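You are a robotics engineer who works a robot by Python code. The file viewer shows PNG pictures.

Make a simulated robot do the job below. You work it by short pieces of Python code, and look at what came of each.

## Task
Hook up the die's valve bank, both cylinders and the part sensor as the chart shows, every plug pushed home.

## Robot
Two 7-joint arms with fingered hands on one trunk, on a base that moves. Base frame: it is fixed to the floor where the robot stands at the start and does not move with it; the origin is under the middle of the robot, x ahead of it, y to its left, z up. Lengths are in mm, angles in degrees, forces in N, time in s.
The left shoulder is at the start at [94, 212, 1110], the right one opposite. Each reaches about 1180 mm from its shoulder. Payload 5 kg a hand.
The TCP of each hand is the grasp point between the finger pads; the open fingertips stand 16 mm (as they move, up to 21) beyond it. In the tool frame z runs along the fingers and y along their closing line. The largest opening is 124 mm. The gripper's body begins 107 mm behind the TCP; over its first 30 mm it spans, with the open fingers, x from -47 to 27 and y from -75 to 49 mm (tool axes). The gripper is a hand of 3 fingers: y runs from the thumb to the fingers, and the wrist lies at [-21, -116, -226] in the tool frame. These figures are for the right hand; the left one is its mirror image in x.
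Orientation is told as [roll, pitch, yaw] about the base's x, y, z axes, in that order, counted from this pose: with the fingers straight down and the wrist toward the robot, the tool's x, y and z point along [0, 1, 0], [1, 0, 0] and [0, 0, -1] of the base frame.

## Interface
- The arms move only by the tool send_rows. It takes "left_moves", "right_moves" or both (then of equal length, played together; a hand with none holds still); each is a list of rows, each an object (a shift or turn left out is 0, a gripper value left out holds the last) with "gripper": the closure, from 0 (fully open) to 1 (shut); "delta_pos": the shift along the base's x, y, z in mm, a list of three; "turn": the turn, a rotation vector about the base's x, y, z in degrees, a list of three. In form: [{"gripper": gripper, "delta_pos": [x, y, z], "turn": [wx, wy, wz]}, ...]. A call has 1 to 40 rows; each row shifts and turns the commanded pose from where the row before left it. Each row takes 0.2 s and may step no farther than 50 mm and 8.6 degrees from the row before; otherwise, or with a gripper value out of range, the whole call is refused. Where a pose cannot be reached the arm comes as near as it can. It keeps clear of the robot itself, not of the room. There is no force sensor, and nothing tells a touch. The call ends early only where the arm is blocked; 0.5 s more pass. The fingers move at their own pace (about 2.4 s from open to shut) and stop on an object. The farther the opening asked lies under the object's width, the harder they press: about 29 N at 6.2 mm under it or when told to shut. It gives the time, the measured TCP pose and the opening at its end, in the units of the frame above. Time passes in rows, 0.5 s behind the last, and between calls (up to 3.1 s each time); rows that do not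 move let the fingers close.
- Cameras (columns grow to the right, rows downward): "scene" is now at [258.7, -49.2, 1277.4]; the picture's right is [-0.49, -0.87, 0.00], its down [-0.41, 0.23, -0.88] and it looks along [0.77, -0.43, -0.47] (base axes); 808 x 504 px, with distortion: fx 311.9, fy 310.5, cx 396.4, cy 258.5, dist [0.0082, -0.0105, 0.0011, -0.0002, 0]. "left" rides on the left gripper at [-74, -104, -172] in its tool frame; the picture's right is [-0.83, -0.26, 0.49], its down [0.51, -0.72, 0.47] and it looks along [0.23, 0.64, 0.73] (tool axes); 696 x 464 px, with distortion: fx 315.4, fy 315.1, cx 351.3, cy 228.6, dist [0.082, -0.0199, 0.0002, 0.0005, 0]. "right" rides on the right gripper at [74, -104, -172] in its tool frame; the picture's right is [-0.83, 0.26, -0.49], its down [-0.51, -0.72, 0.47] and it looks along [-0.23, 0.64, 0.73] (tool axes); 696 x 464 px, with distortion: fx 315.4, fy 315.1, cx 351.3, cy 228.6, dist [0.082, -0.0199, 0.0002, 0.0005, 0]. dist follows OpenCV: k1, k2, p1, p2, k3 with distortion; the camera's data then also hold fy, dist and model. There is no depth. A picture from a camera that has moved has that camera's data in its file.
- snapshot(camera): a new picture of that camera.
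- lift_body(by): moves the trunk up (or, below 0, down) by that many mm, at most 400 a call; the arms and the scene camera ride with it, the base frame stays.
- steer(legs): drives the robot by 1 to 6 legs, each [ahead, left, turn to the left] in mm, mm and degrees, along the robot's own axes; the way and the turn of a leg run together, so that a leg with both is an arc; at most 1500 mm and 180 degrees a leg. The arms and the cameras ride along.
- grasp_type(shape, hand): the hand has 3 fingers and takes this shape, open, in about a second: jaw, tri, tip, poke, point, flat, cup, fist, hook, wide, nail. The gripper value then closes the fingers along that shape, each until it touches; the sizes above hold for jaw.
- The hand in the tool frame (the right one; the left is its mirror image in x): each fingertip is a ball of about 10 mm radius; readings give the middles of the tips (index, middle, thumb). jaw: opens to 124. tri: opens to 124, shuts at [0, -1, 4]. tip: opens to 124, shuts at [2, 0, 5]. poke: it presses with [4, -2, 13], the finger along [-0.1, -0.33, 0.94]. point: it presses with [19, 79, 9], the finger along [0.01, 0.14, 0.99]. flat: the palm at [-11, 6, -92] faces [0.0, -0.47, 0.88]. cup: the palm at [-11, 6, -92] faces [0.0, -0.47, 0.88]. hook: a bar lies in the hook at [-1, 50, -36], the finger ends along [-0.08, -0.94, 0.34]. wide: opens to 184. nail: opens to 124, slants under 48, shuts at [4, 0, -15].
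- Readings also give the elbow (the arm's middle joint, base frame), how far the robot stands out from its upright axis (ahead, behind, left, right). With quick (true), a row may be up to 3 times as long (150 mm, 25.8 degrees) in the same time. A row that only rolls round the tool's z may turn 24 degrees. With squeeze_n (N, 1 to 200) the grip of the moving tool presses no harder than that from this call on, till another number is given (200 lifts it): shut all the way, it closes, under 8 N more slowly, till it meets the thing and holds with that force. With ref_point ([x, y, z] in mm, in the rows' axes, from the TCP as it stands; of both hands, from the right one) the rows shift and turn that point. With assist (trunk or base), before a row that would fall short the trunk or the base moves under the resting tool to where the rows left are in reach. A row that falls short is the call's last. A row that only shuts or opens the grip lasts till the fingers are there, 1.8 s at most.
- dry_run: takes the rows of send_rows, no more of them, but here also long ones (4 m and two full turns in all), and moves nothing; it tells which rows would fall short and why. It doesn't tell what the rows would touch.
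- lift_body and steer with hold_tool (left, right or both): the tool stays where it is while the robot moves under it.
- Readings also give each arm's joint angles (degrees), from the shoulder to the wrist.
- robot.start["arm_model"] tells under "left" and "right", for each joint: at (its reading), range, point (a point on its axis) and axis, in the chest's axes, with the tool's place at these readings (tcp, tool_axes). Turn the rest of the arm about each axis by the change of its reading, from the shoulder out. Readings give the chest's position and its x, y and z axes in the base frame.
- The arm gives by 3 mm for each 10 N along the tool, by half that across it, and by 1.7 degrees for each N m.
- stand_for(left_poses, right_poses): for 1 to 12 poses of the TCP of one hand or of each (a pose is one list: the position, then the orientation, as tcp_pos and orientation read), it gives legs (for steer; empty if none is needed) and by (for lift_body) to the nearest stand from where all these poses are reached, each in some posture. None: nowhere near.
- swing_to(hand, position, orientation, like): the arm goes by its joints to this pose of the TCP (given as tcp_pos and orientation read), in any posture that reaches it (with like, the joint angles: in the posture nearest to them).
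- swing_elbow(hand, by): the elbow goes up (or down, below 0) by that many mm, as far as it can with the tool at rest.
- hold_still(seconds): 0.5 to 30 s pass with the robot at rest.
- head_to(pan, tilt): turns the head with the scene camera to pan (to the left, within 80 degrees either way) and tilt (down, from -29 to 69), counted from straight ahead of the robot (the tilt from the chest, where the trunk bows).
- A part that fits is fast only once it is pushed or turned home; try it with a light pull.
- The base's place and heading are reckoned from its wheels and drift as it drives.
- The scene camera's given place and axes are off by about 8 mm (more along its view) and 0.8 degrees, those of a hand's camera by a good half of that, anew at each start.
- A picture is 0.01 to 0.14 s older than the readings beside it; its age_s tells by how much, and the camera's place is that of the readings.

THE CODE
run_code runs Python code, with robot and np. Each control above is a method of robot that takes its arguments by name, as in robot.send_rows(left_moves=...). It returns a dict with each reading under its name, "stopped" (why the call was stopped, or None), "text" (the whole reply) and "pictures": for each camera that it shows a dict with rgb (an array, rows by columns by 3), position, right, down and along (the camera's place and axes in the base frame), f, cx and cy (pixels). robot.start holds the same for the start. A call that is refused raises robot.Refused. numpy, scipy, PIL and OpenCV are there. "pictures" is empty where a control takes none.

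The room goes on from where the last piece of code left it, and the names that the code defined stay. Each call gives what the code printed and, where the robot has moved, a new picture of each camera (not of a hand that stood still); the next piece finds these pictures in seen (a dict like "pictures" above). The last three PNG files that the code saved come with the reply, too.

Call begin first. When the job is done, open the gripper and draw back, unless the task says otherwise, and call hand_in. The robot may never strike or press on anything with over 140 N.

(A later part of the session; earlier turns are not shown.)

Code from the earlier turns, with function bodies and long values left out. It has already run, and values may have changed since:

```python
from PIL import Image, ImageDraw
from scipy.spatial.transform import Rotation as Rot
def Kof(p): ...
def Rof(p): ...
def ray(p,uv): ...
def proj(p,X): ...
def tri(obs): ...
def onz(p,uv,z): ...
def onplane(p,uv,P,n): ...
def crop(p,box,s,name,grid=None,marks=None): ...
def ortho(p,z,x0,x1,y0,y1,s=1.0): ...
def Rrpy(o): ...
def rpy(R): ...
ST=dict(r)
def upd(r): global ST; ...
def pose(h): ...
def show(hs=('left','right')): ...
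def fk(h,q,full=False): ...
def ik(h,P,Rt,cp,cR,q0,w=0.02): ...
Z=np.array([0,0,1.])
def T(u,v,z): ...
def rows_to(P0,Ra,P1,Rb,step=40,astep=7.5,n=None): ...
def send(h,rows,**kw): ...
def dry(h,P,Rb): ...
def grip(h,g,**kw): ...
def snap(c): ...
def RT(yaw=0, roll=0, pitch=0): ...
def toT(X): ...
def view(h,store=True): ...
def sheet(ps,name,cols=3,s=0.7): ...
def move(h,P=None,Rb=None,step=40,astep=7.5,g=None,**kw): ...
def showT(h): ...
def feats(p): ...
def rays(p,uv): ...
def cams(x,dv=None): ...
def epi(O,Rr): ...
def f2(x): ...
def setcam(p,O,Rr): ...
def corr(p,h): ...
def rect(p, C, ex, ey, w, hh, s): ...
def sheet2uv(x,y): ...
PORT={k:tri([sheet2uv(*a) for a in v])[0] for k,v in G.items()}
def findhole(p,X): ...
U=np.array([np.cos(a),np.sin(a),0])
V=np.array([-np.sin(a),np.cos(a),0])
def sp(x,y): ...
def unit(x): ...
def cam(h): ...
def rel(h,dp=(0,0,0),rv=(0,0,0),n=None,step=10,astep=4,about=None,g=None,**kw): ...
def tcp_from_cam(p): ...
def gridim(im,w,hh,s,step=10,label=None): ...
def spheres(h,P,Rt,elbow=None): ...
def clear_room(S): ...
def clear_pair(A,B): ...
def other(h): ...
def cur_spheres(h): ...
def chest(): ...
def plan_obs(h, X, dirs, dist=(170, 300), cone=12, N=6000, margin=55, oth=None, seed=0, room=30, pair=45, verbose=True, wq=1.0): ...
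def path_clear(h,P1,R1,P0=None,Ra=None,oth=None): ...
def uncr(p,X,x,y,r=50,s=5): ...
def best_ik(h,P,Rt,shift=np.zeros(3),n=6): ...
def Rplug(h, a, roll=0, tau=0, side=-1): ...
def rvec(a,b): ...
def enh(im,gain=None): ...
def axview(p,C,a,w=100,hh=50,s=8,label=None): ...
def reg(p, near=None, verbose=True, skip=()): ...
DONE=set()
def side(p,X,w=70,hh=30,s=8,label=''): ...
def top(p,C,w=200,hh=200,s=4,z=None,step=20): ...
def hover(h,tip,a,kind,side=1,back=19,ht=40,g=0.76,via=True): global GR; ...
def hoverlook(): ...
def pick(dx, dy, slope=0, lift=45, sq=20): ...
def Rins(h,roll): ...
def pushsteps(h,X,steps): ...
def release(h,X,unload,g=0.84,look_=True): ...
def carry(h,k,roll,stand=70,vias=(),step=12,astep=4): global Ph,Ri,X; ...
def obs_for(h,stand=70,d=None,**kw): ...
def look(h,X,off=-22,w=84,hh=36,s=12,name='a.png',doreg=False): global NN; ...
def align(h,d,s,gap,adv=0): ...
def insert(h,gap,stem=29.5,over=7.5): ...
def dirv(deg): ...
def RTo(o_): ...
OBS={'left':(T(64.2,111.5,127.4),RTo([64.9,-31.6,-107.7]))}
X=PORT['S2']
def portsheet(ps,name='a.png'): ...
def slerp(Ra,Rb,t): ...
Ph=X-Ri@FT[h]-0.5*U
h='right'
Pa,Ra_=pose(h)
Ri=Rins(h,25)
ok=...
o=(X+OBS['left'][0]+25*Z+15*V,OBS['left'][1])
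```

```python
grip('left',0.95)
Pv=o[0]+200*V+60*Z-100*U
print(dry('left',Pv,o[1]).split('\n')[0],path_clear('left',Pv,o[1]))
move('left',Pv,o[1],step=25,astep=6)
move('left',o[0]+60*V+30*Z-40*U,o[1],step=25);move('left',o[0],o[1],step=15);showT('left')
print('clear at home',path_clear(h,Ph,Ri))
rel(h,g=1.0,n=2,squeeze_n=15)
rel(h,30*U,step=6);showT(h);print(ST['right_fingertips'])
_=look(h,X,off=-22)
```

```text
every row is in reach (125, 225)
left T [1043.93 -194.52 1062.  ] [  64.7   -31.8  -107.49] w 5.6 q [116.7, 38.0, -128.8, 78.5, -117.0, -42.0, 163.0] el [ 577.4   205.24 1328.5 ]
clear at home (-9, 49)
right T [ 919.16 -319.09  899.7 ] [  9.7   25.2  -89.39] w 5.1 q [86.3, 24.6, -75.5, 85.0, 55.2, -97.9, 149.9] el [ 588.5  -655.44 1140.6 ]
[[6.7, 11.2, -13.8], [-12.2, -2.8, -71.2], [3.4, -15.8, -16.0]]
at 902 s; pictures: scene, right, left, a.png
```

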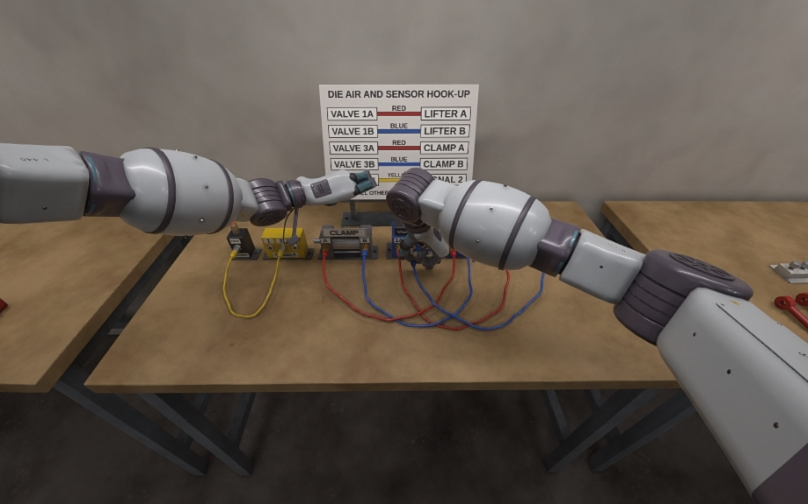

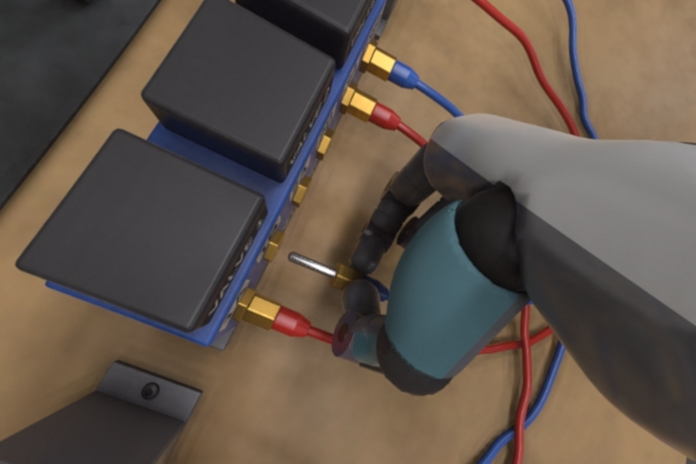

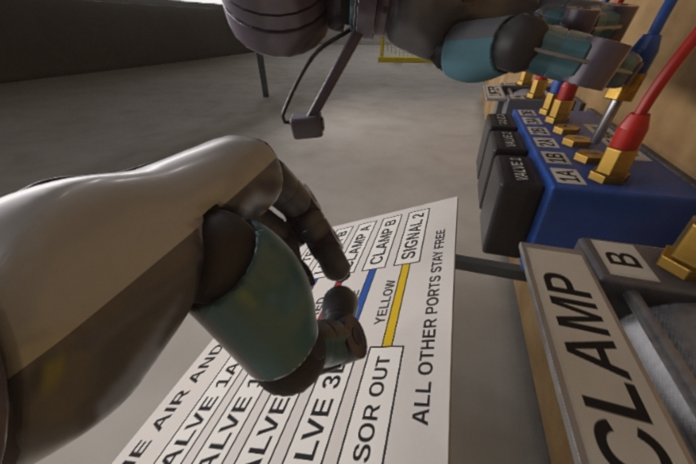

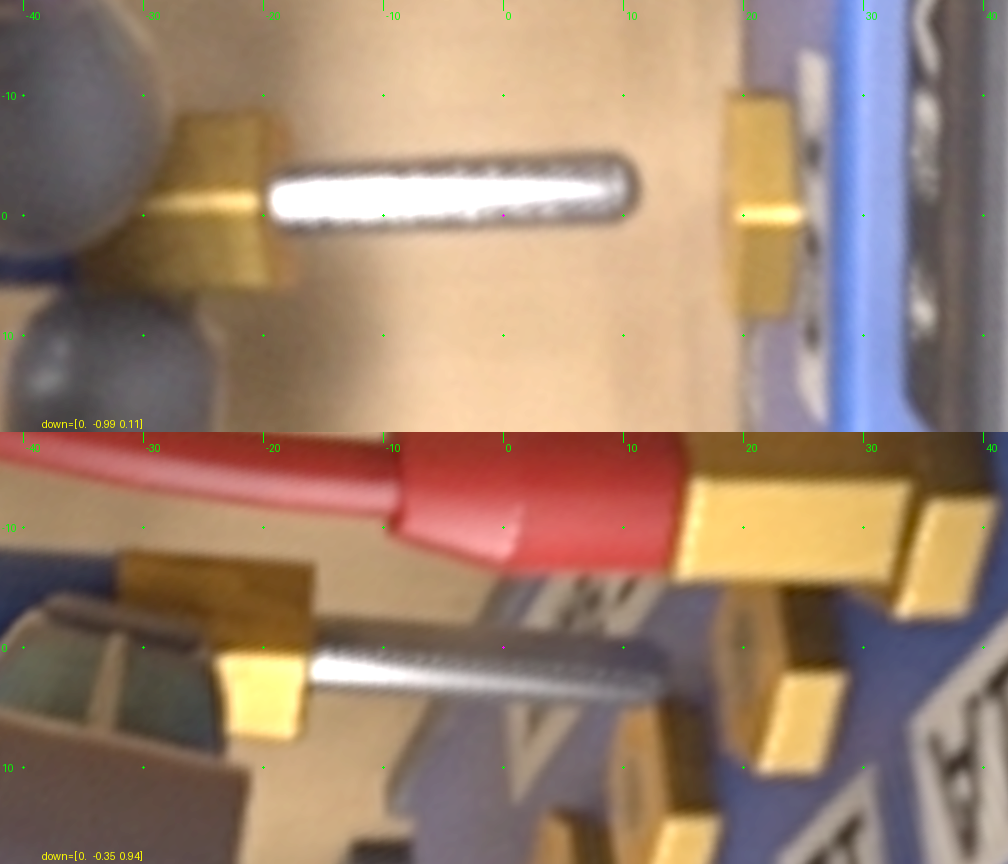

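```python
align(h,[-1.5,2.0],[-0.04,0.06],7.3,adv=3);print(ST['right_fingertips'])
_=look(h,X,off=-22)
```

```text
offset v,z [1.81 2.82] slope deg [2.82 4.73]
right T [ 920.76 -317.94  902.2 ] [  4.7   24.6  -94.39] w 5.1 q [86.9, 22.3, -74.4, 80.5, 58.3, -101.2, 149.8] el [ 596.31 -641.79 1145.4 ]
[[6.7, 11.2, -13.8], [-12.2, -2.8, -71.2], [3.4, -15.8, -16.0]]
at 904 s; pictures: scene, right, a.png
```

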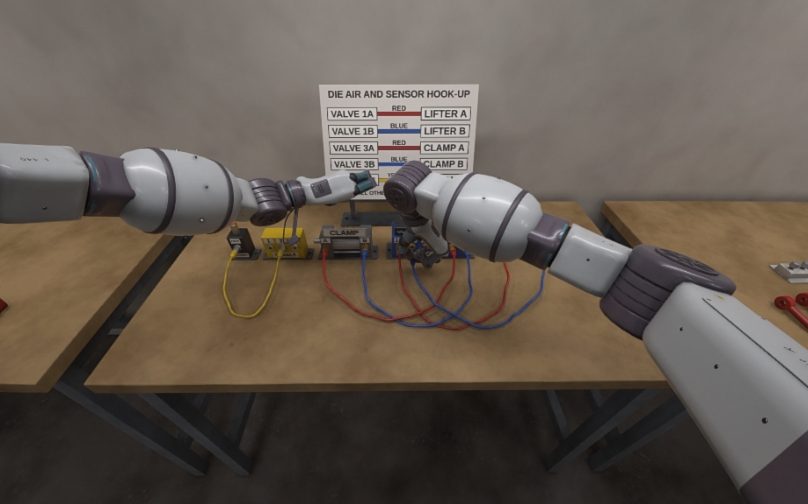

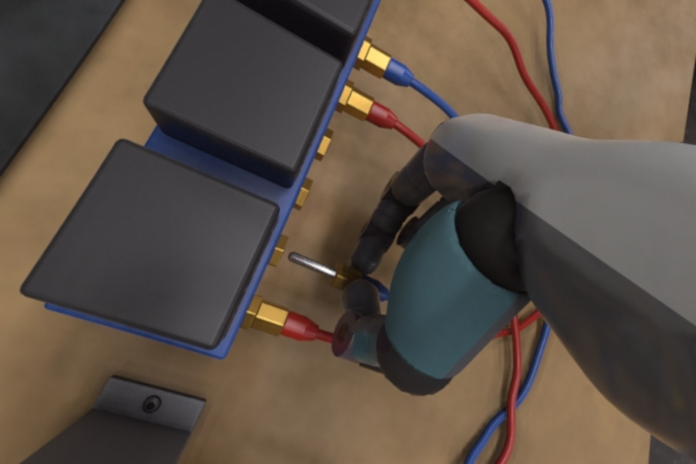

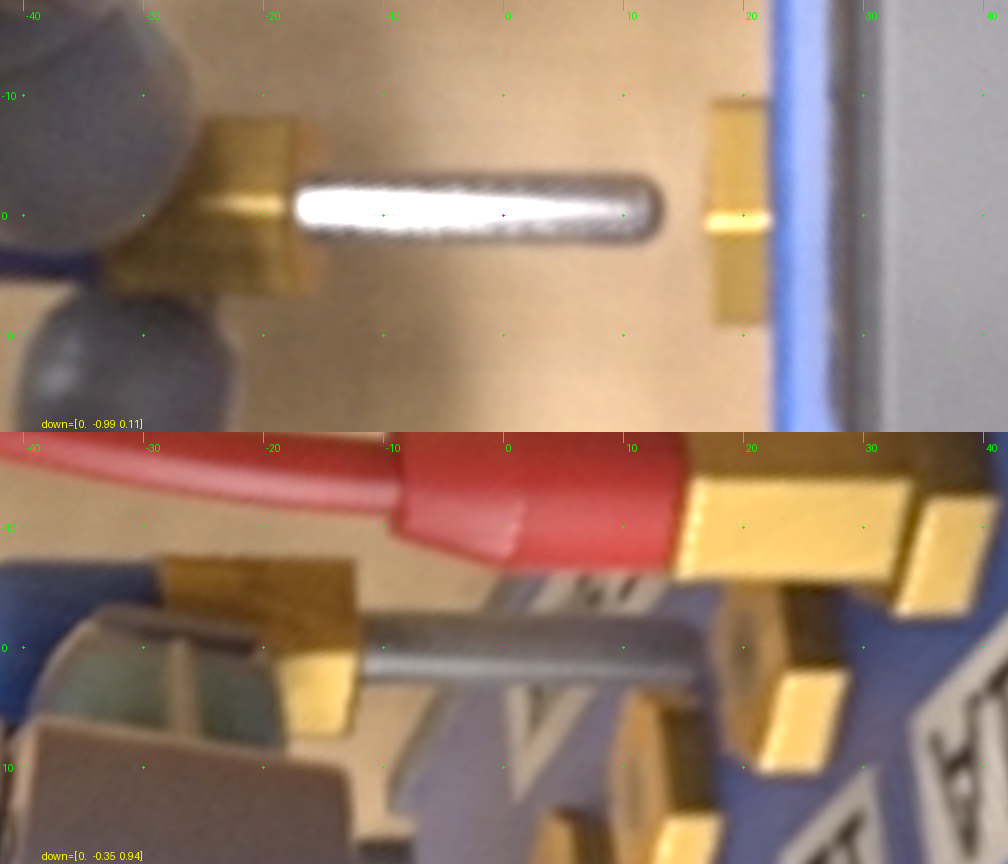

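```python
rel(h,-0.25*V,n=1)
insert(h,3.8);showT(h);print(ST['right_fingertips'])
```

```text
cmd 11.8 lag -0.1 w 5.2
cmd 24.3 lag 1.5 w 5.6
cmd 33.3 lag 3.1 w 4.6
cmd 37.8 lag 3.2 w 4.6
cmd 40.8 lag 3.9 w 4.7
right T [ 957.5  -319.38  902.  ] [  4.9   24.5  -94.39] w 4.7 q [88.7, 19.4, -74.9, 72.6, 58.2, -99.1, 145.6] el [ 608.05 -620.39 1154.7 ]
[[6.2, 11.2, -15.0], [-12.2, -2.8, -71.2], [1.9, -16.2, -15.9]]
at 911 s; pictures: scene, right, a.png
```

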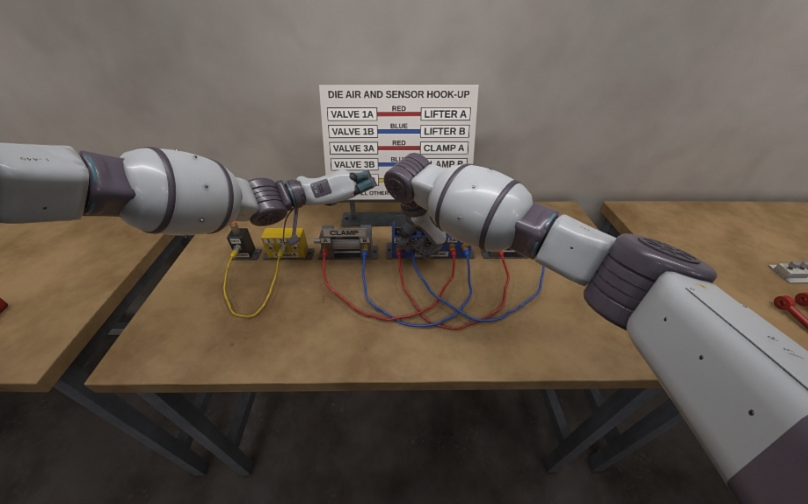

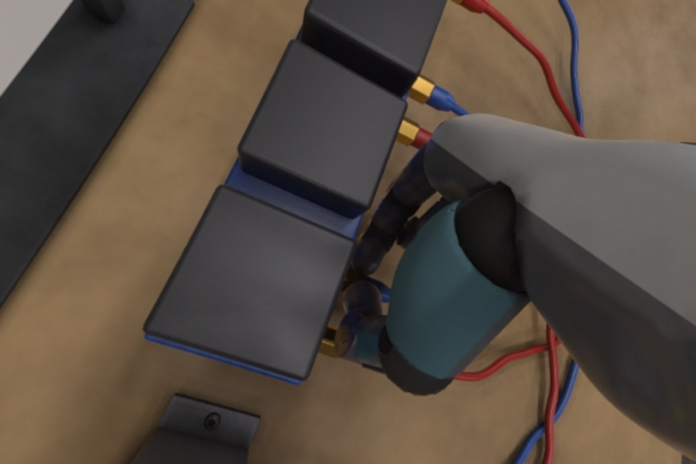

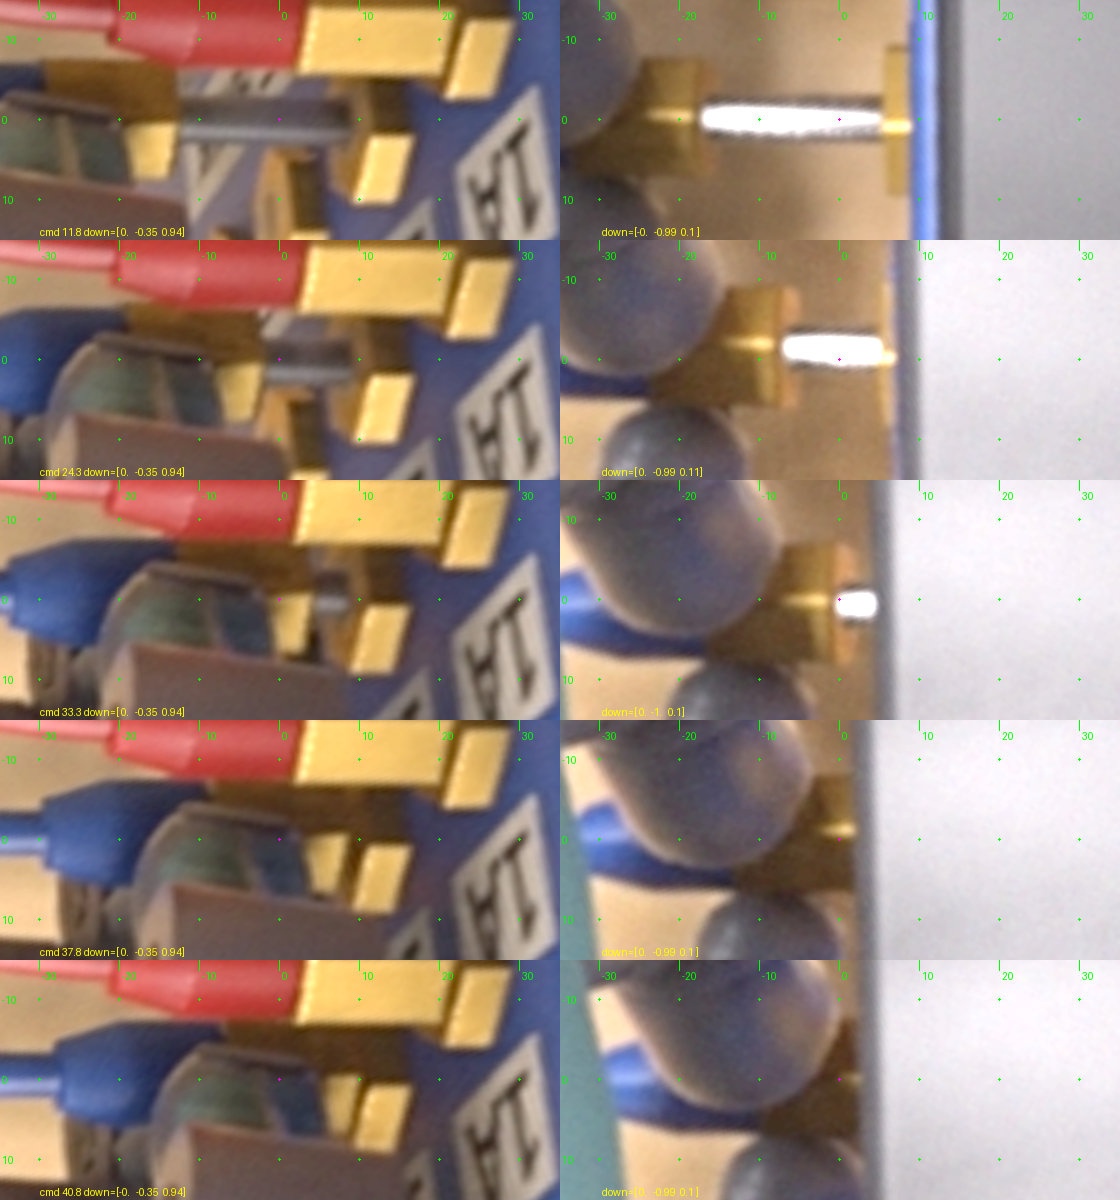

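```python
pushsteps(h,X,(0,2.0))
```

```text
right T [ 957.5  -319.38  902.  ] [  4.9   24.5  -94.39] w 4.7 q [88.7, 19.4, -74.9, 72.6, 58.2, -99.1, 145.6] el [ 608.05 -620.39 1154.7 ]
right T [ 957.68 -319.24  902.1 ] [  5.    24.5  -94.39] w 4.4 q [88.7, 19.4, -74.9, 72.5, 58.2, -99.0, 145.6] el [ 610.52 -617.02 1154.9 ]
at 912 s; pictures: scene, a.png
```

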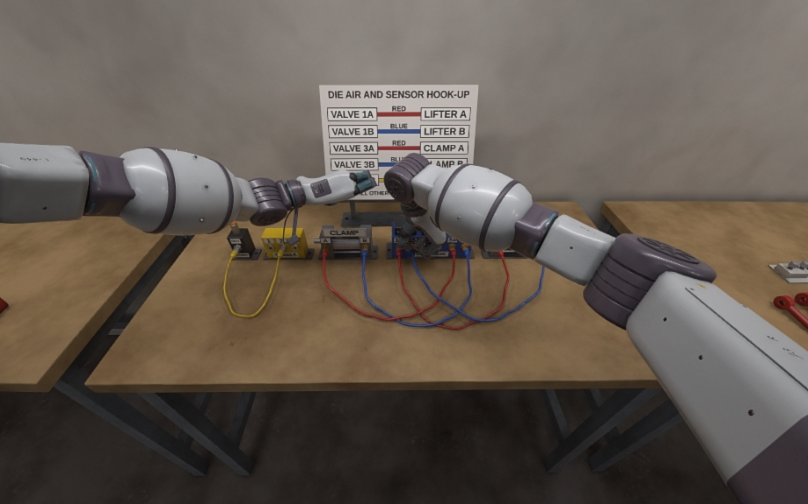

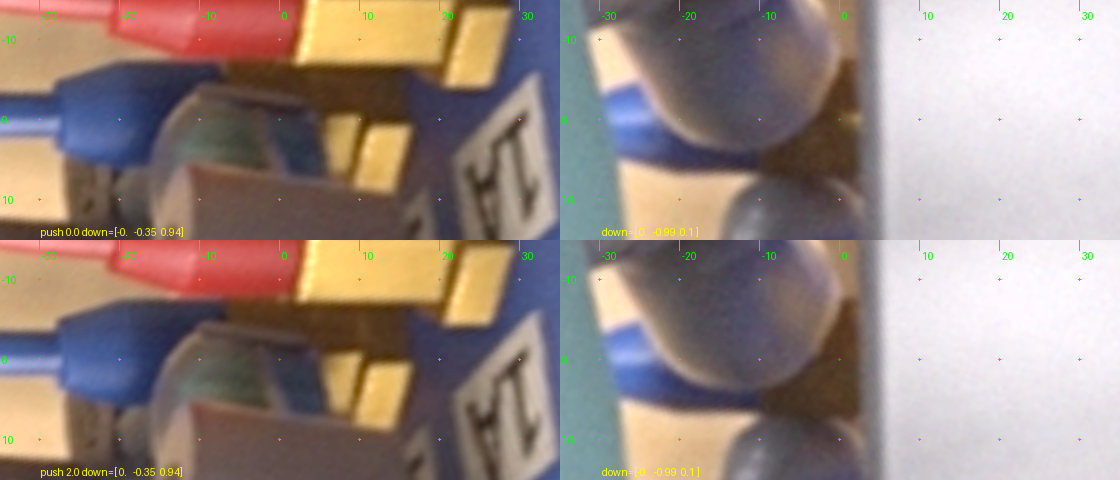

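```python
release(h,X,6.5);DONE.add('1B')
```

```text
right T [ 911.92 -345.49  959.5 ] [  4.5   25.   -94.69] w 20.4 q [89.3, 26.1, -71.9, 85.5, 61.5, -105.4, 149.9] el [ 590.73 -668.77 1168.5 ]
at 917 s; pictures: scene, right, a.png
```

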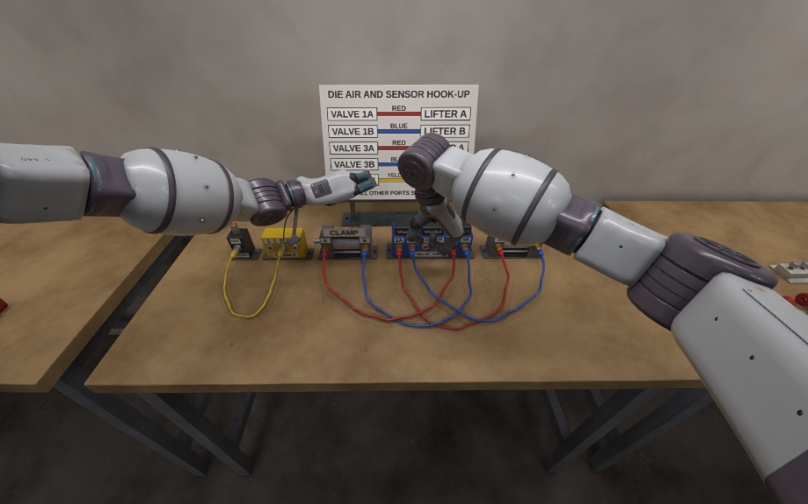

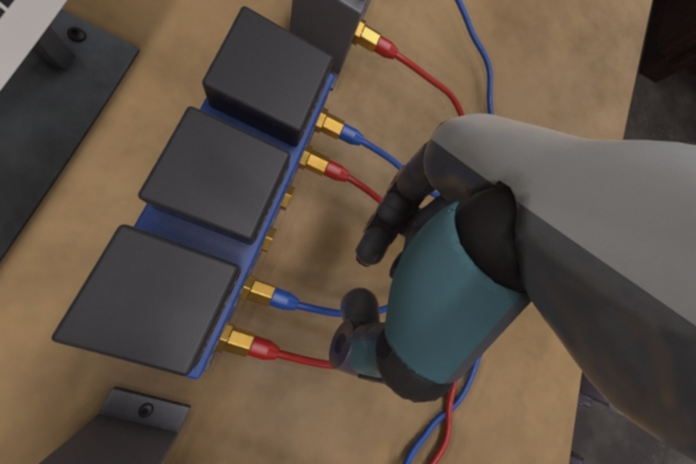

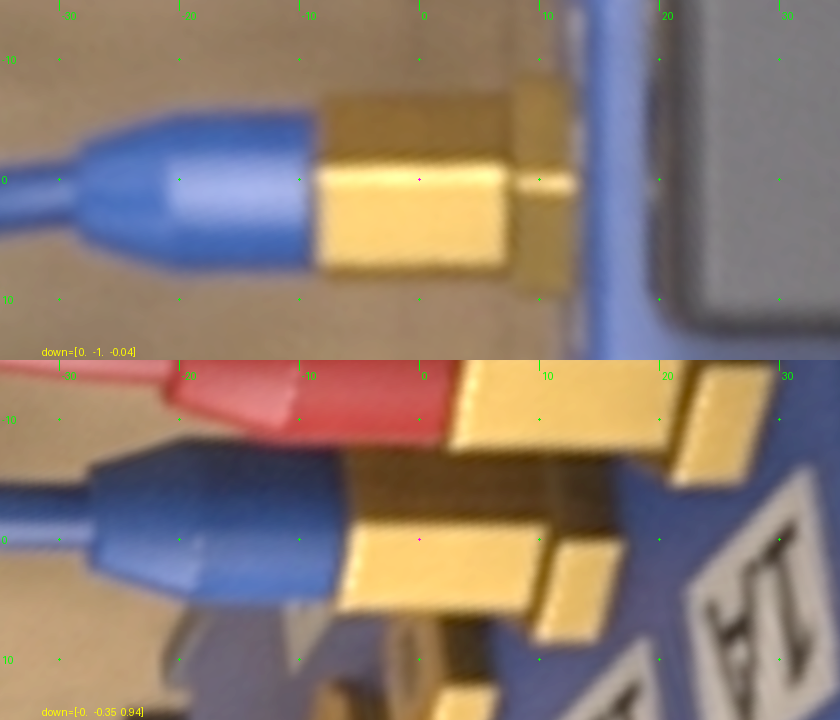

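```python
rel('left',250*V+70*Z-100*U,step=25)
h='right';Ri=Rins(h,25);ims=[]
for k in ['1A','1B','3A','3B','LA','LB']:
    Xk=PORT[k];P=Xk+(-66*U-26*V+62*Z)
    d=dry(h,P,Ri).split('\n')[0];pc=path_clear(h,P,Ri);print(k,d,pc)
    if 'every row' not in d or min(pc)<12:continue
    move(h,P,Ri,step=20)
    im=axview(cam(h),Xk-10*U,U,w=56,hh=24,s=10)[0]
    im=Image.fromarray(np.array(im));ImageDraw.Draw(im).text((300,225),k,fill=(255,255,255));ims.append(np.array(im))
sheet(ims,'a.png',cols=2,s=1)
```

```text
1A every row is in reach (37, 247)
1B every row is in reach (38, 249)
3A every row is in reach (27, 297)
3B every row is in reach (27, 398)
LA every row is in reach (27, 440)
LB every row is in reach (27, 534)
at 928 s; pictures: scene, right, left, a.png
```

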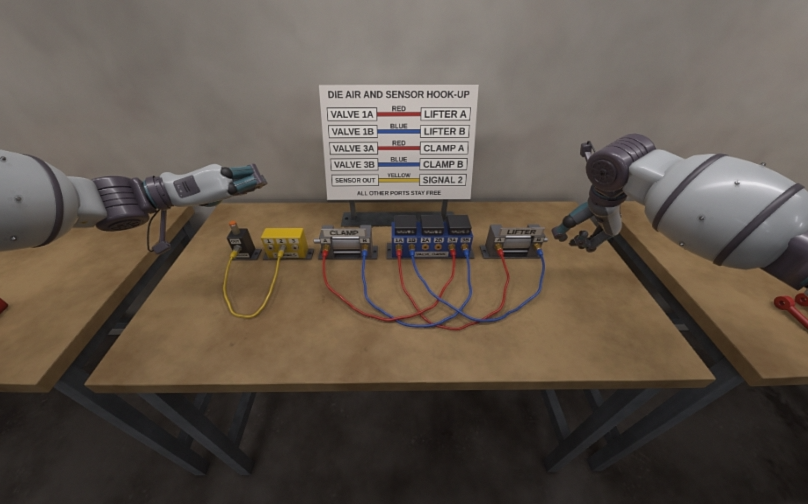

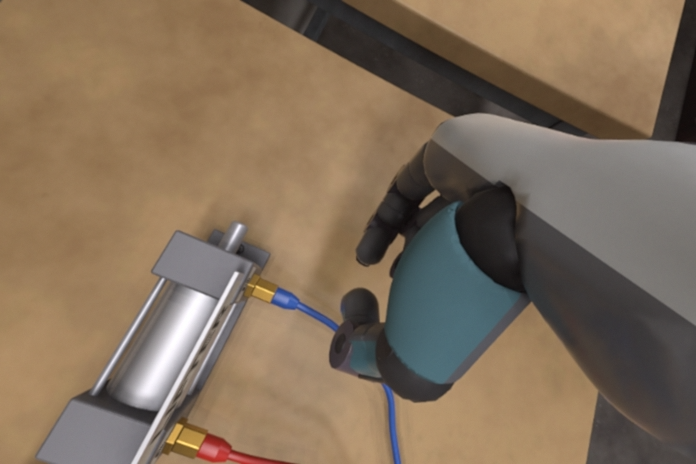

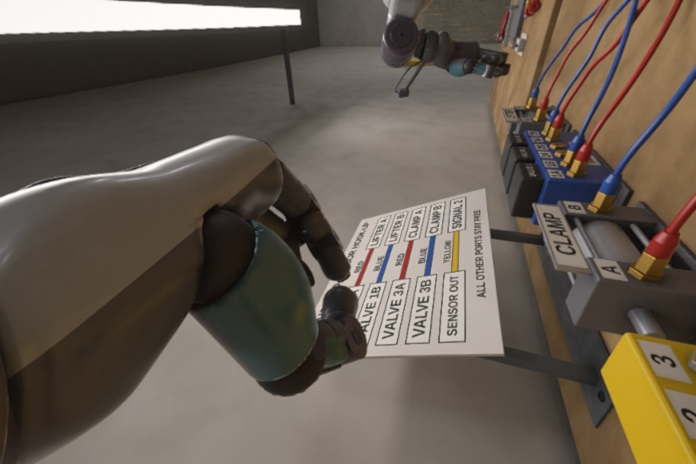

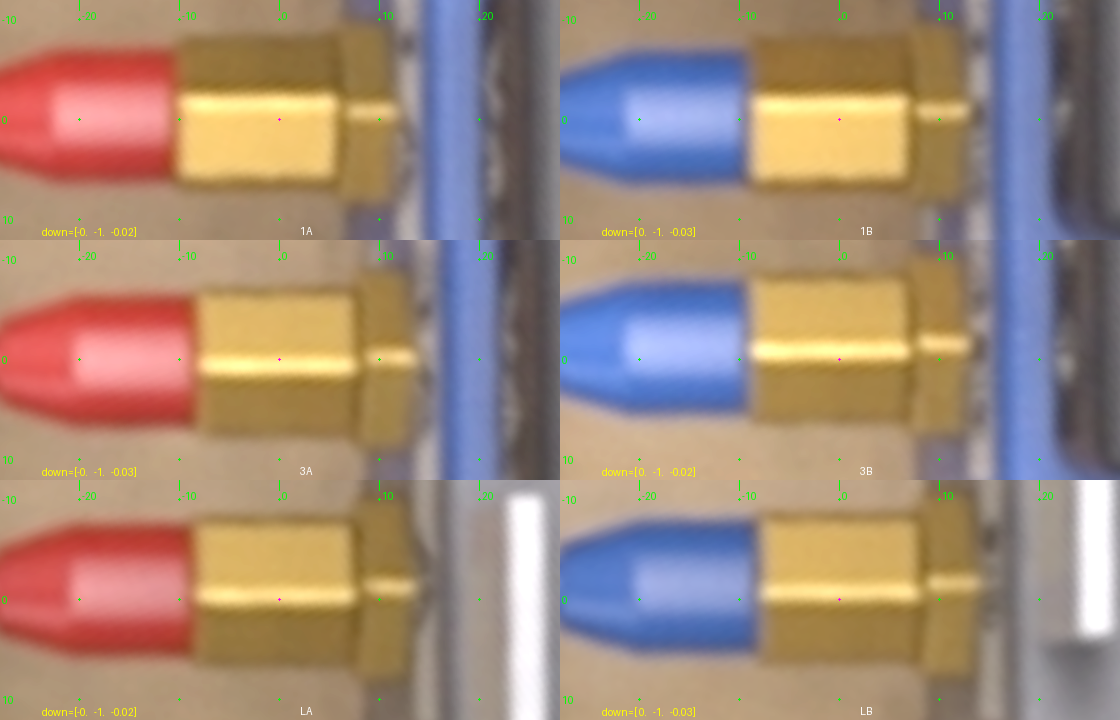

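```python
move('right',T(830,-680,1080),pose('right')[1],step=25)
Rr=Rplug('right',unit(U+V),side=1);Pr=T(760,-600,1120);print(dry('right',Pr,Rr).split('\n')[0],path_clear('right',Pr,Rr))
move('right',Pr,Rr,step=25,astep=6)
h='left';Ri=Rins(h,-25)
Pv=T(850,100,1080);print(dry(h,Pv,Ri).split('\n')[0],path_clear(h,Pv,Ri));showT(h)
```

```text
every row is in reach (158, 489)
left hand would fall short: row 7, 8, 9, 10, 11, 12, 13, 14, 15, 16, 17, 18, 19, 20, 21, 22, 23 (row 7: joint 3, 5 at its end (1 is at the shoulder); short by 3.0 mm and 3.0 degrees; another posture of the arm reaches the last pose; with assist the robot looks for a place from which the rows are in reach) (135, 474)
left T [ 950.86   34.33 1124.5 ] [  66.    -31.1  -107.39] w 5.6 q [133.9, 57.7, -146.2, 87.0, -129.8, -53.3, 172.9] el [ 442.52  326.57 1398.1 ]
at 932 s; pictures: scene, right
```

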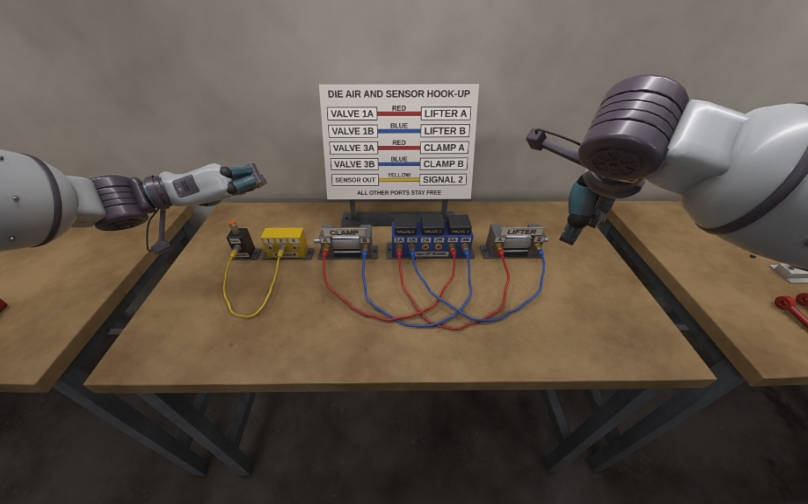

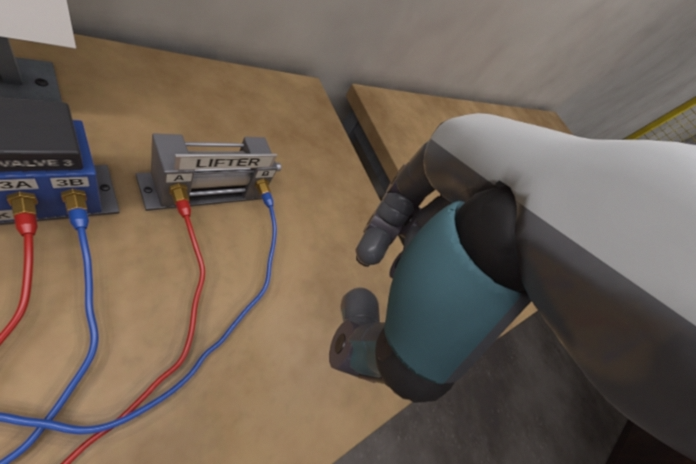

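```python
Rl=pose('left')[1]
for P in (T(900,250,1150),T(850,300,1150),T(800,330,1150),T(950,330,1150)):
    print(toT(P),dry('left',P,Rl).split('\n')[0][:200],path_clear('left',P,Rl))
Ri=Rins('right',25)
for k in ['CB','CA','S2','SO']:
    P=PORT[k]+(-66*U-26*V+62*Z);print(k,dry('right',P,Ri).split('\n')[0][:200])
```

```text
[ 900.  250. 1150.] left hand would fall short: row 1, 2, 3, 4, 5, 6 (row 1: joint 3, 7 at its end (1 is at the shoulder); short by 26.0 mm and 1.0 degrees; another posture of the arm reaches the last pose; with assist t (129, 512)
[ 850.  300. 1150.] left hand would fall short: row 1, 2, 3, 4, 5, 6, 7, 8 (row 1: joint 3, 7 at its end (1 is at the shoulder); short by 14.0 mm and 1.0 degrees; another posture of the arm reaches the last pose; with as (130, 516)
[ 800.  330. 1150.] left hand would fall short: row 1, 2, 3, 4, 5, 6, 7, 8, 9 (row 1: joint 3, 7 at its end (1 is at the shoulder); short by 14.0 mm and 1.0 degrees; another posture of the arm reaches the last pose; with (131, 518)
[ 950.  330. 1150.] left hand would fall short: row 1, 2, 3, 4, 5, 6, 7, 8 (row 1: joint 3, 7 at its end (1 is at the shoulder); short by 26.0 mm and 1.0 degrees; another posture of the arm reaches the last pose; with as (131, 523)
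CB every row is in reach
CA every row is in reach
S2 right hand would fall short: row 17 (row 17: the arm would meet the other arm; short by 26.0 mm and 2.0 degrees; the last pose is in reach with the trunk moved by -50.0 mm; with assist the robot looks
SO right hand would fall short: row 17, 18, 19, 20 (row 17: the arm would meet the other arm; short by 18.0 mm and 1.0 degrees; no clear posture reaches the last pose from here; it does with the base 71.
at 932 s; pictures: scene
```

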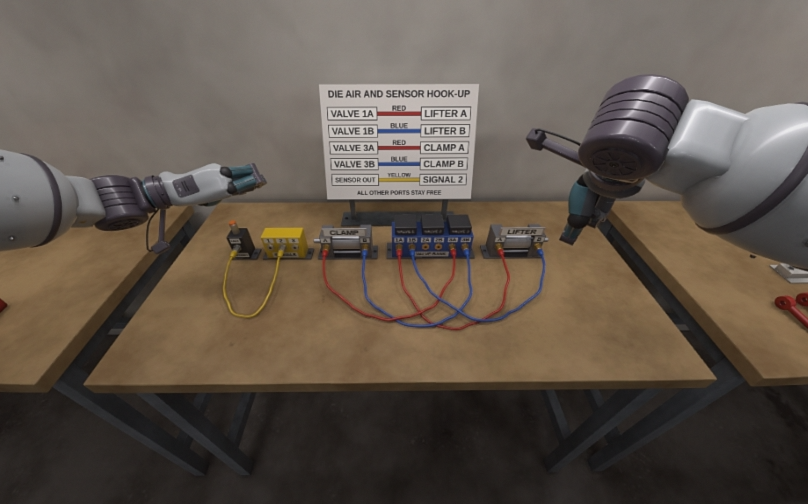

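```python
Pl,Rl=pose('left')
print([(j['range']) for j in robot.start['arm_model']['left']['joints']] if 'joints' in robot.start['arm_model']['left'] else robot.start['arm_model']['left'].keys())
ok=[]
for dp in (-150*U+40*Z,-150*U+40*Z-40*V,-150*U+70*Z+40*V):
    for rv in ((0,0,0),20*Z,-20*Z,20*U,-20*U,20*V,-20*V):
        Rn=Rot.from_rotvec(np.radians(rv)).as_matrix()@Rl
        d=dry('left',Pl+dp,Rn).split('\n')[0]
        if 'every row' in d:ok.append((dp,rv,Rn));print(toT(Pl+dp),np.round(rv),path_clear('left',Pl+dp,Rn))
```

```text
dict_keys(['at', 'range', 'point', 'axis', 'slides', 'tcp', 'tool_axes'])
[ 800.86   34.33 1164.5 ] [ 0.  0. 20.] (130, 438)
[ 800.86   34.33 1164.5 ] [-20.   4.  -0.] (123, 465)
[ 800.86   34.33 1164.5 ] [ -4. -20.  -0.] (122, 460)
[ 800.86   -5.67 1164.5 ] [ 0.  0. 20.] (130, 399)
[ 800.86   -5.67 1164.5 ] [-20.   4.  -0.] (123, 426)
[ 800.86   -5.67 1164.5 ] [ -4. -20.  -0.] (122, 422)
[ 800.86   74.33 1194.5 ] [ 0.  0. 20.] (134, 472)
[ 800.86   74.33 1194.5 ] [ -4. -20.  -0.] (127, 485)
at 932 s; pictures: scene
```

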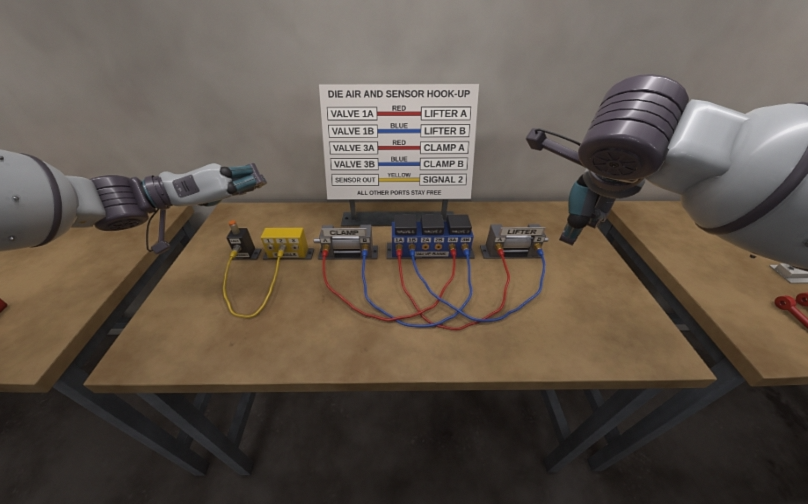

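```python
dp,rv,Rn=ok[6]
move('left',Pl+dp,Rn,step=20,astep=4);showT('left')
Rt_=Rplug('left',unit(U-V),side=1);Pt=T(790,60,1180)
try:
    r=upd(robot.swing_to(hand='left',position=Pt.tolist(),orientation=rpy(Rt_).tolist(),like=[118,54,-99,118,59,-99,110]));print(r['stopped'])
except robot.Refused as e:print('refused',e)
showT('left')
```

```text
left T [ 799.66   72.06 1196.6 ] [ 66.   -31.   -87.29] w 5.6 q [145.8, 92.2, -136.7, 121.7, -140.1, -13.5, 171.5] el [ 204.95  417.   1295.2 ]
None
left T [ 790.01   58.44 1179.3 ] [ 0.1  -0.1  45.01] w 5.6 q [120.7, 63.0, -92.0, 119.5, 61.7, -101.1, 97.1] el [ 425.55  345.55 1363.7 ]
at 942 s; pictures: scene, left
```

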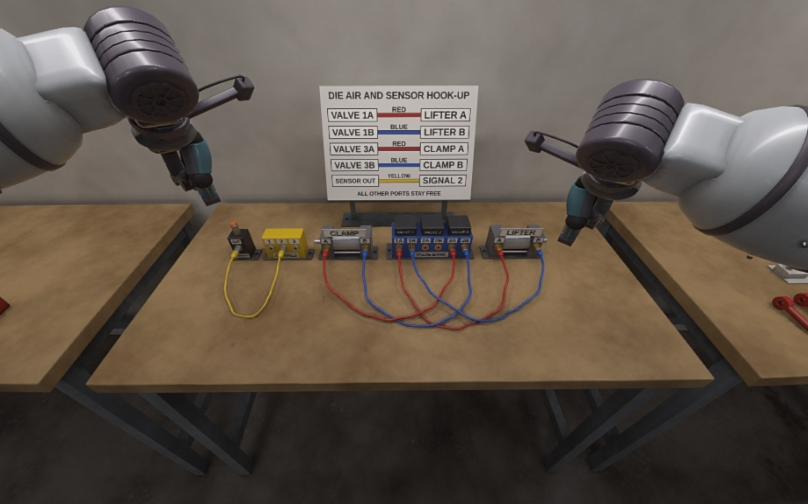

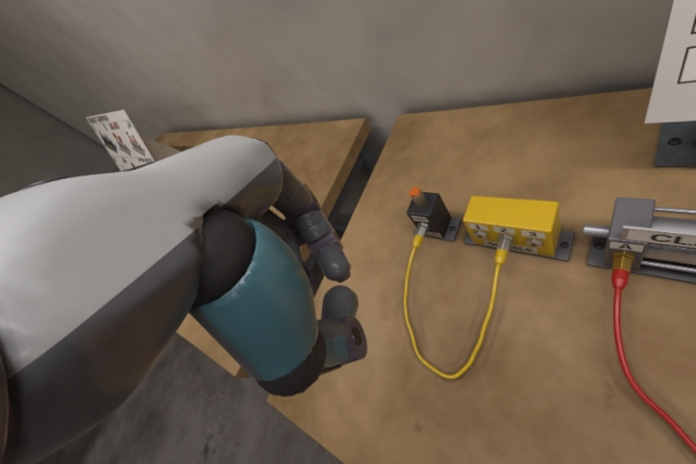

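```python
h='left';Ri=Rins(h,-25);ims=[]
Pv=T(880,190,1050);d=dry(h,Pv,Ri).split('\n')[0];print(d,path_clear(h,Pv,Ri))
if 'every row' in d:
    move(h,Pv,Ri,step=25,astep=6)
    for k in ['SO','S2','CA','CB']:
        Xk=PORT[k];P=Xk+(-66*U+26*V+62*Z)
        d=dry(h,P,Ri).split('\n')[0];pc=path_clear(h,P,Ri);print(k,d,pc)
        if 'every row' not in d or min(pc)<12:continue
        move(h,P,Ri,step=20)
        im=axview(cam(h),Xk-10*U,U,w=56,hh=24,s=10)[0]
        im=Image.fromarray(np.array(im));ImageDraw.Draw(im).text((300,225),k,fill=(255,255,255));ims.append(np.array(im))
    sheet(ims,'a.png',cols=2,s=1)
```

```text
every row is in reach (101, 381)
SO every row is in reach (30, 571)
S2 every row is in reach (26, 454)
CA every row is in reach (26, 339)
CB every row is in reach (27, 239)
at 951 s; pictures: scene, left, a.png
```

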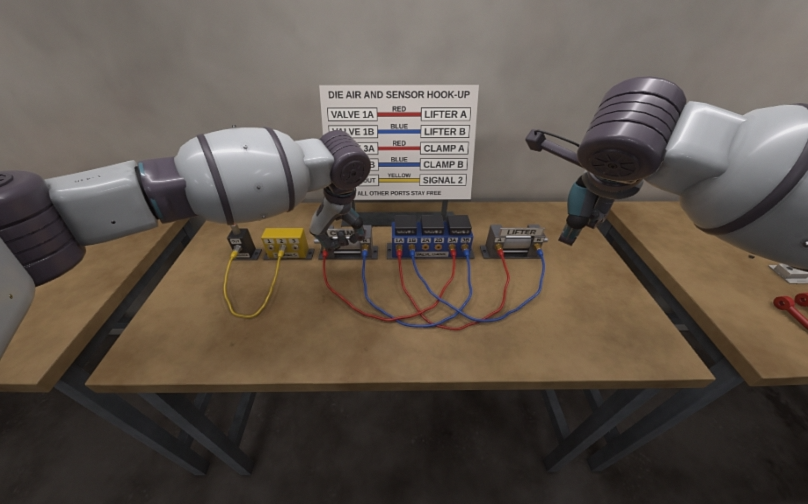

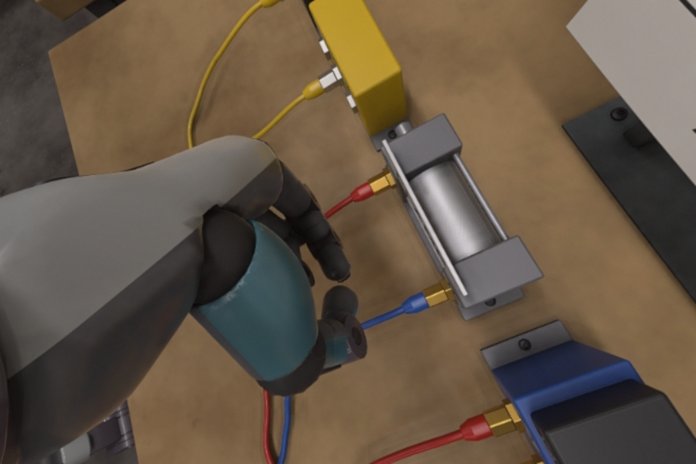

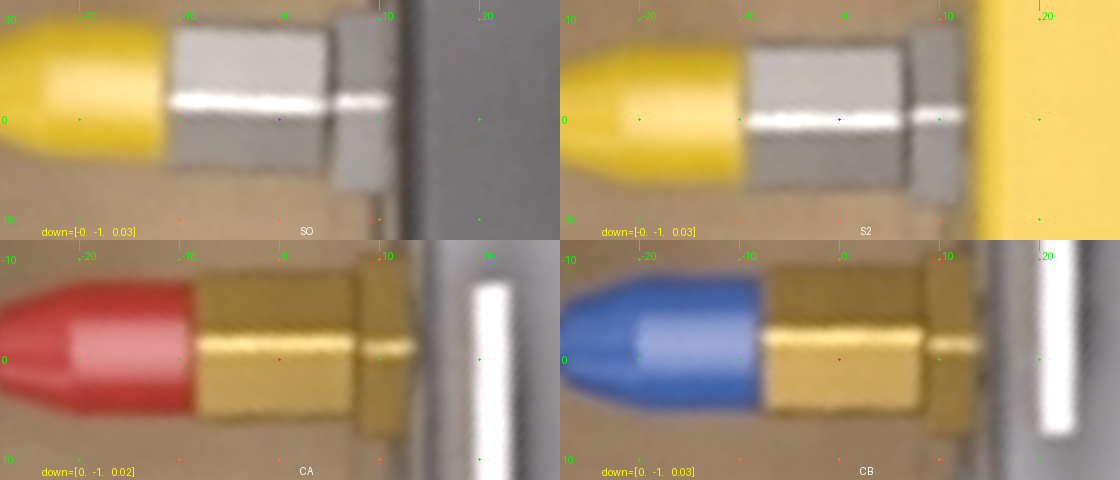

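```python
move('left',T(830,-140,1080),pose('left')[1],step=25)
Rt_=Rplug('left',unit(U-V),side=1);Pt=T(720,40,1150);print(dry('left',Pt,Rt_).split('\n')[0],path_clear('left',Pt,Rt_))
move('left',Pt,Rt_,step=25,astep=6)
Pr=T(720,-600,1150);print(dry('right',Pr,pose('right')[1]).split('\n')[0])
move('right',Pr,pose('right')[1],step=25)
upd(robot.send_rows(left_moves=[dict(gripper=0.0)],right_moves=[dict(gripper=0.0)]))
upd(robot.hold_still(seconds=3))
showT('left');showT('right')
p=snap('scene')
Image.fromarray(p['rgb']).crop((200,70,600,350)).resize((1600,1120),Image.LANCZOS).save('a.png')
```

```text
every row is in reach (164, 247)
every row is in reach
left T [ 719.72   40.83 1149.7 ] [ 0.1   0.1  44.91] w 111.0 q [122.1, 66.2, -94.7, 130.5, 62.5, -103.3, 105.0] el [ 403.4   357.43 1354.7 ]
right T [ 719.06 -600.23 1149.9 ] [  0.     0.1  -44.99] w 110.8 q [101.8, 65.0, -71.5, 129.9, 57.5, -109.9, 98.9] el [ 401.75 -905.15 1285.5 ]
at 964 s; pictures: scene, right, left, a.png
```

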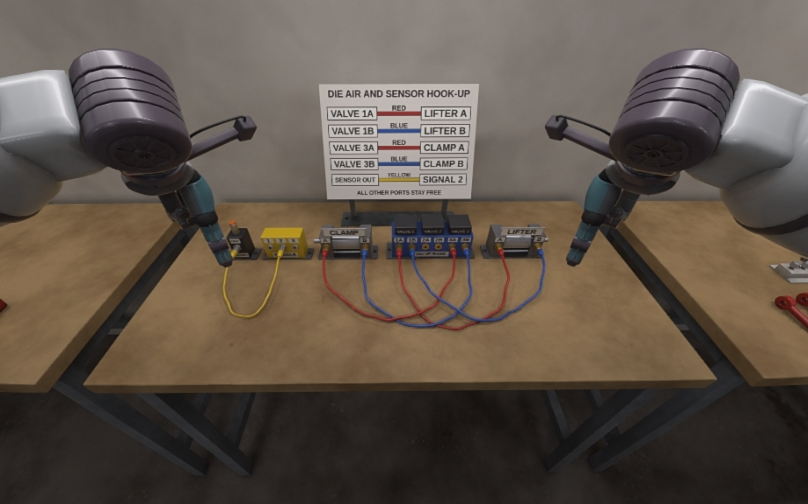

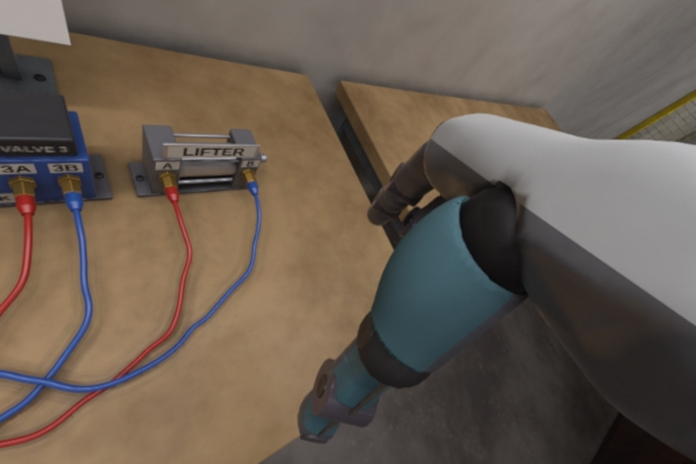

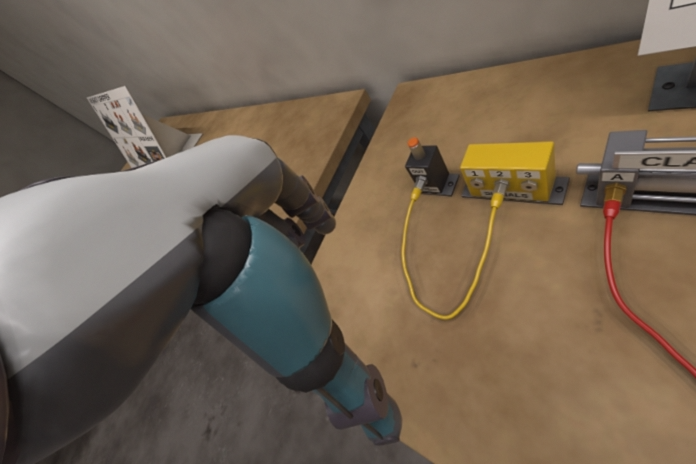

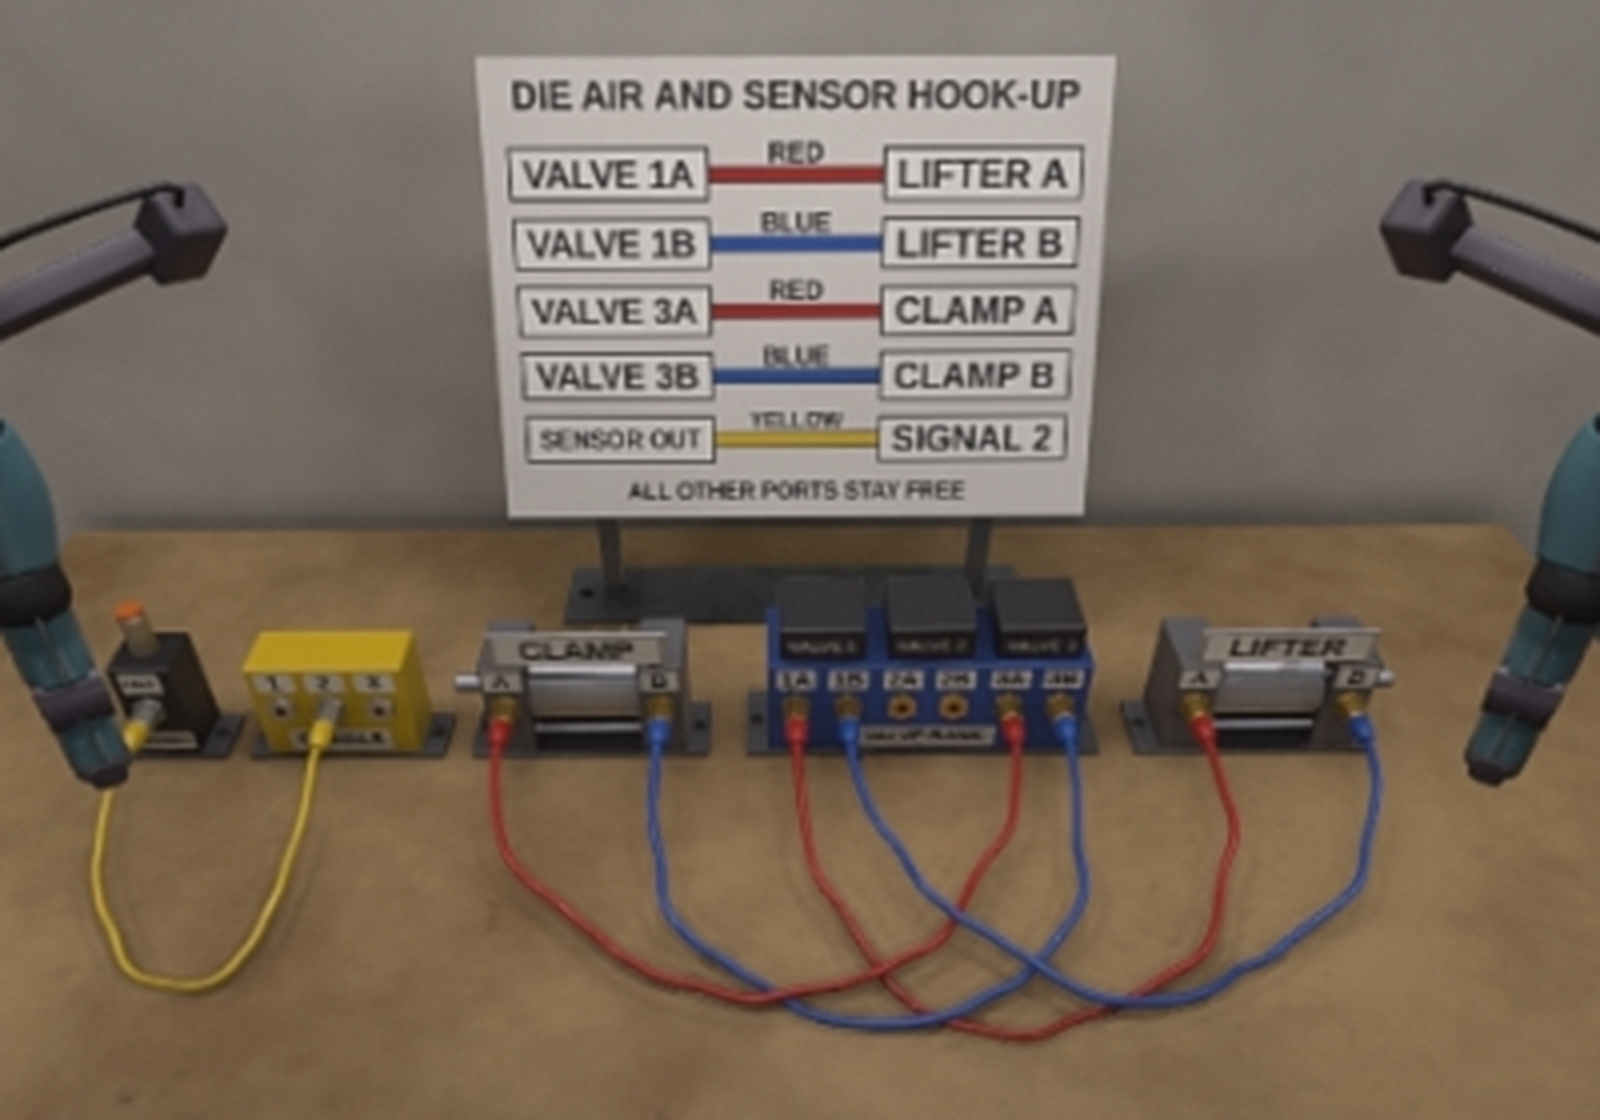

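Request:
hand_in()

```text
Handed in.
```

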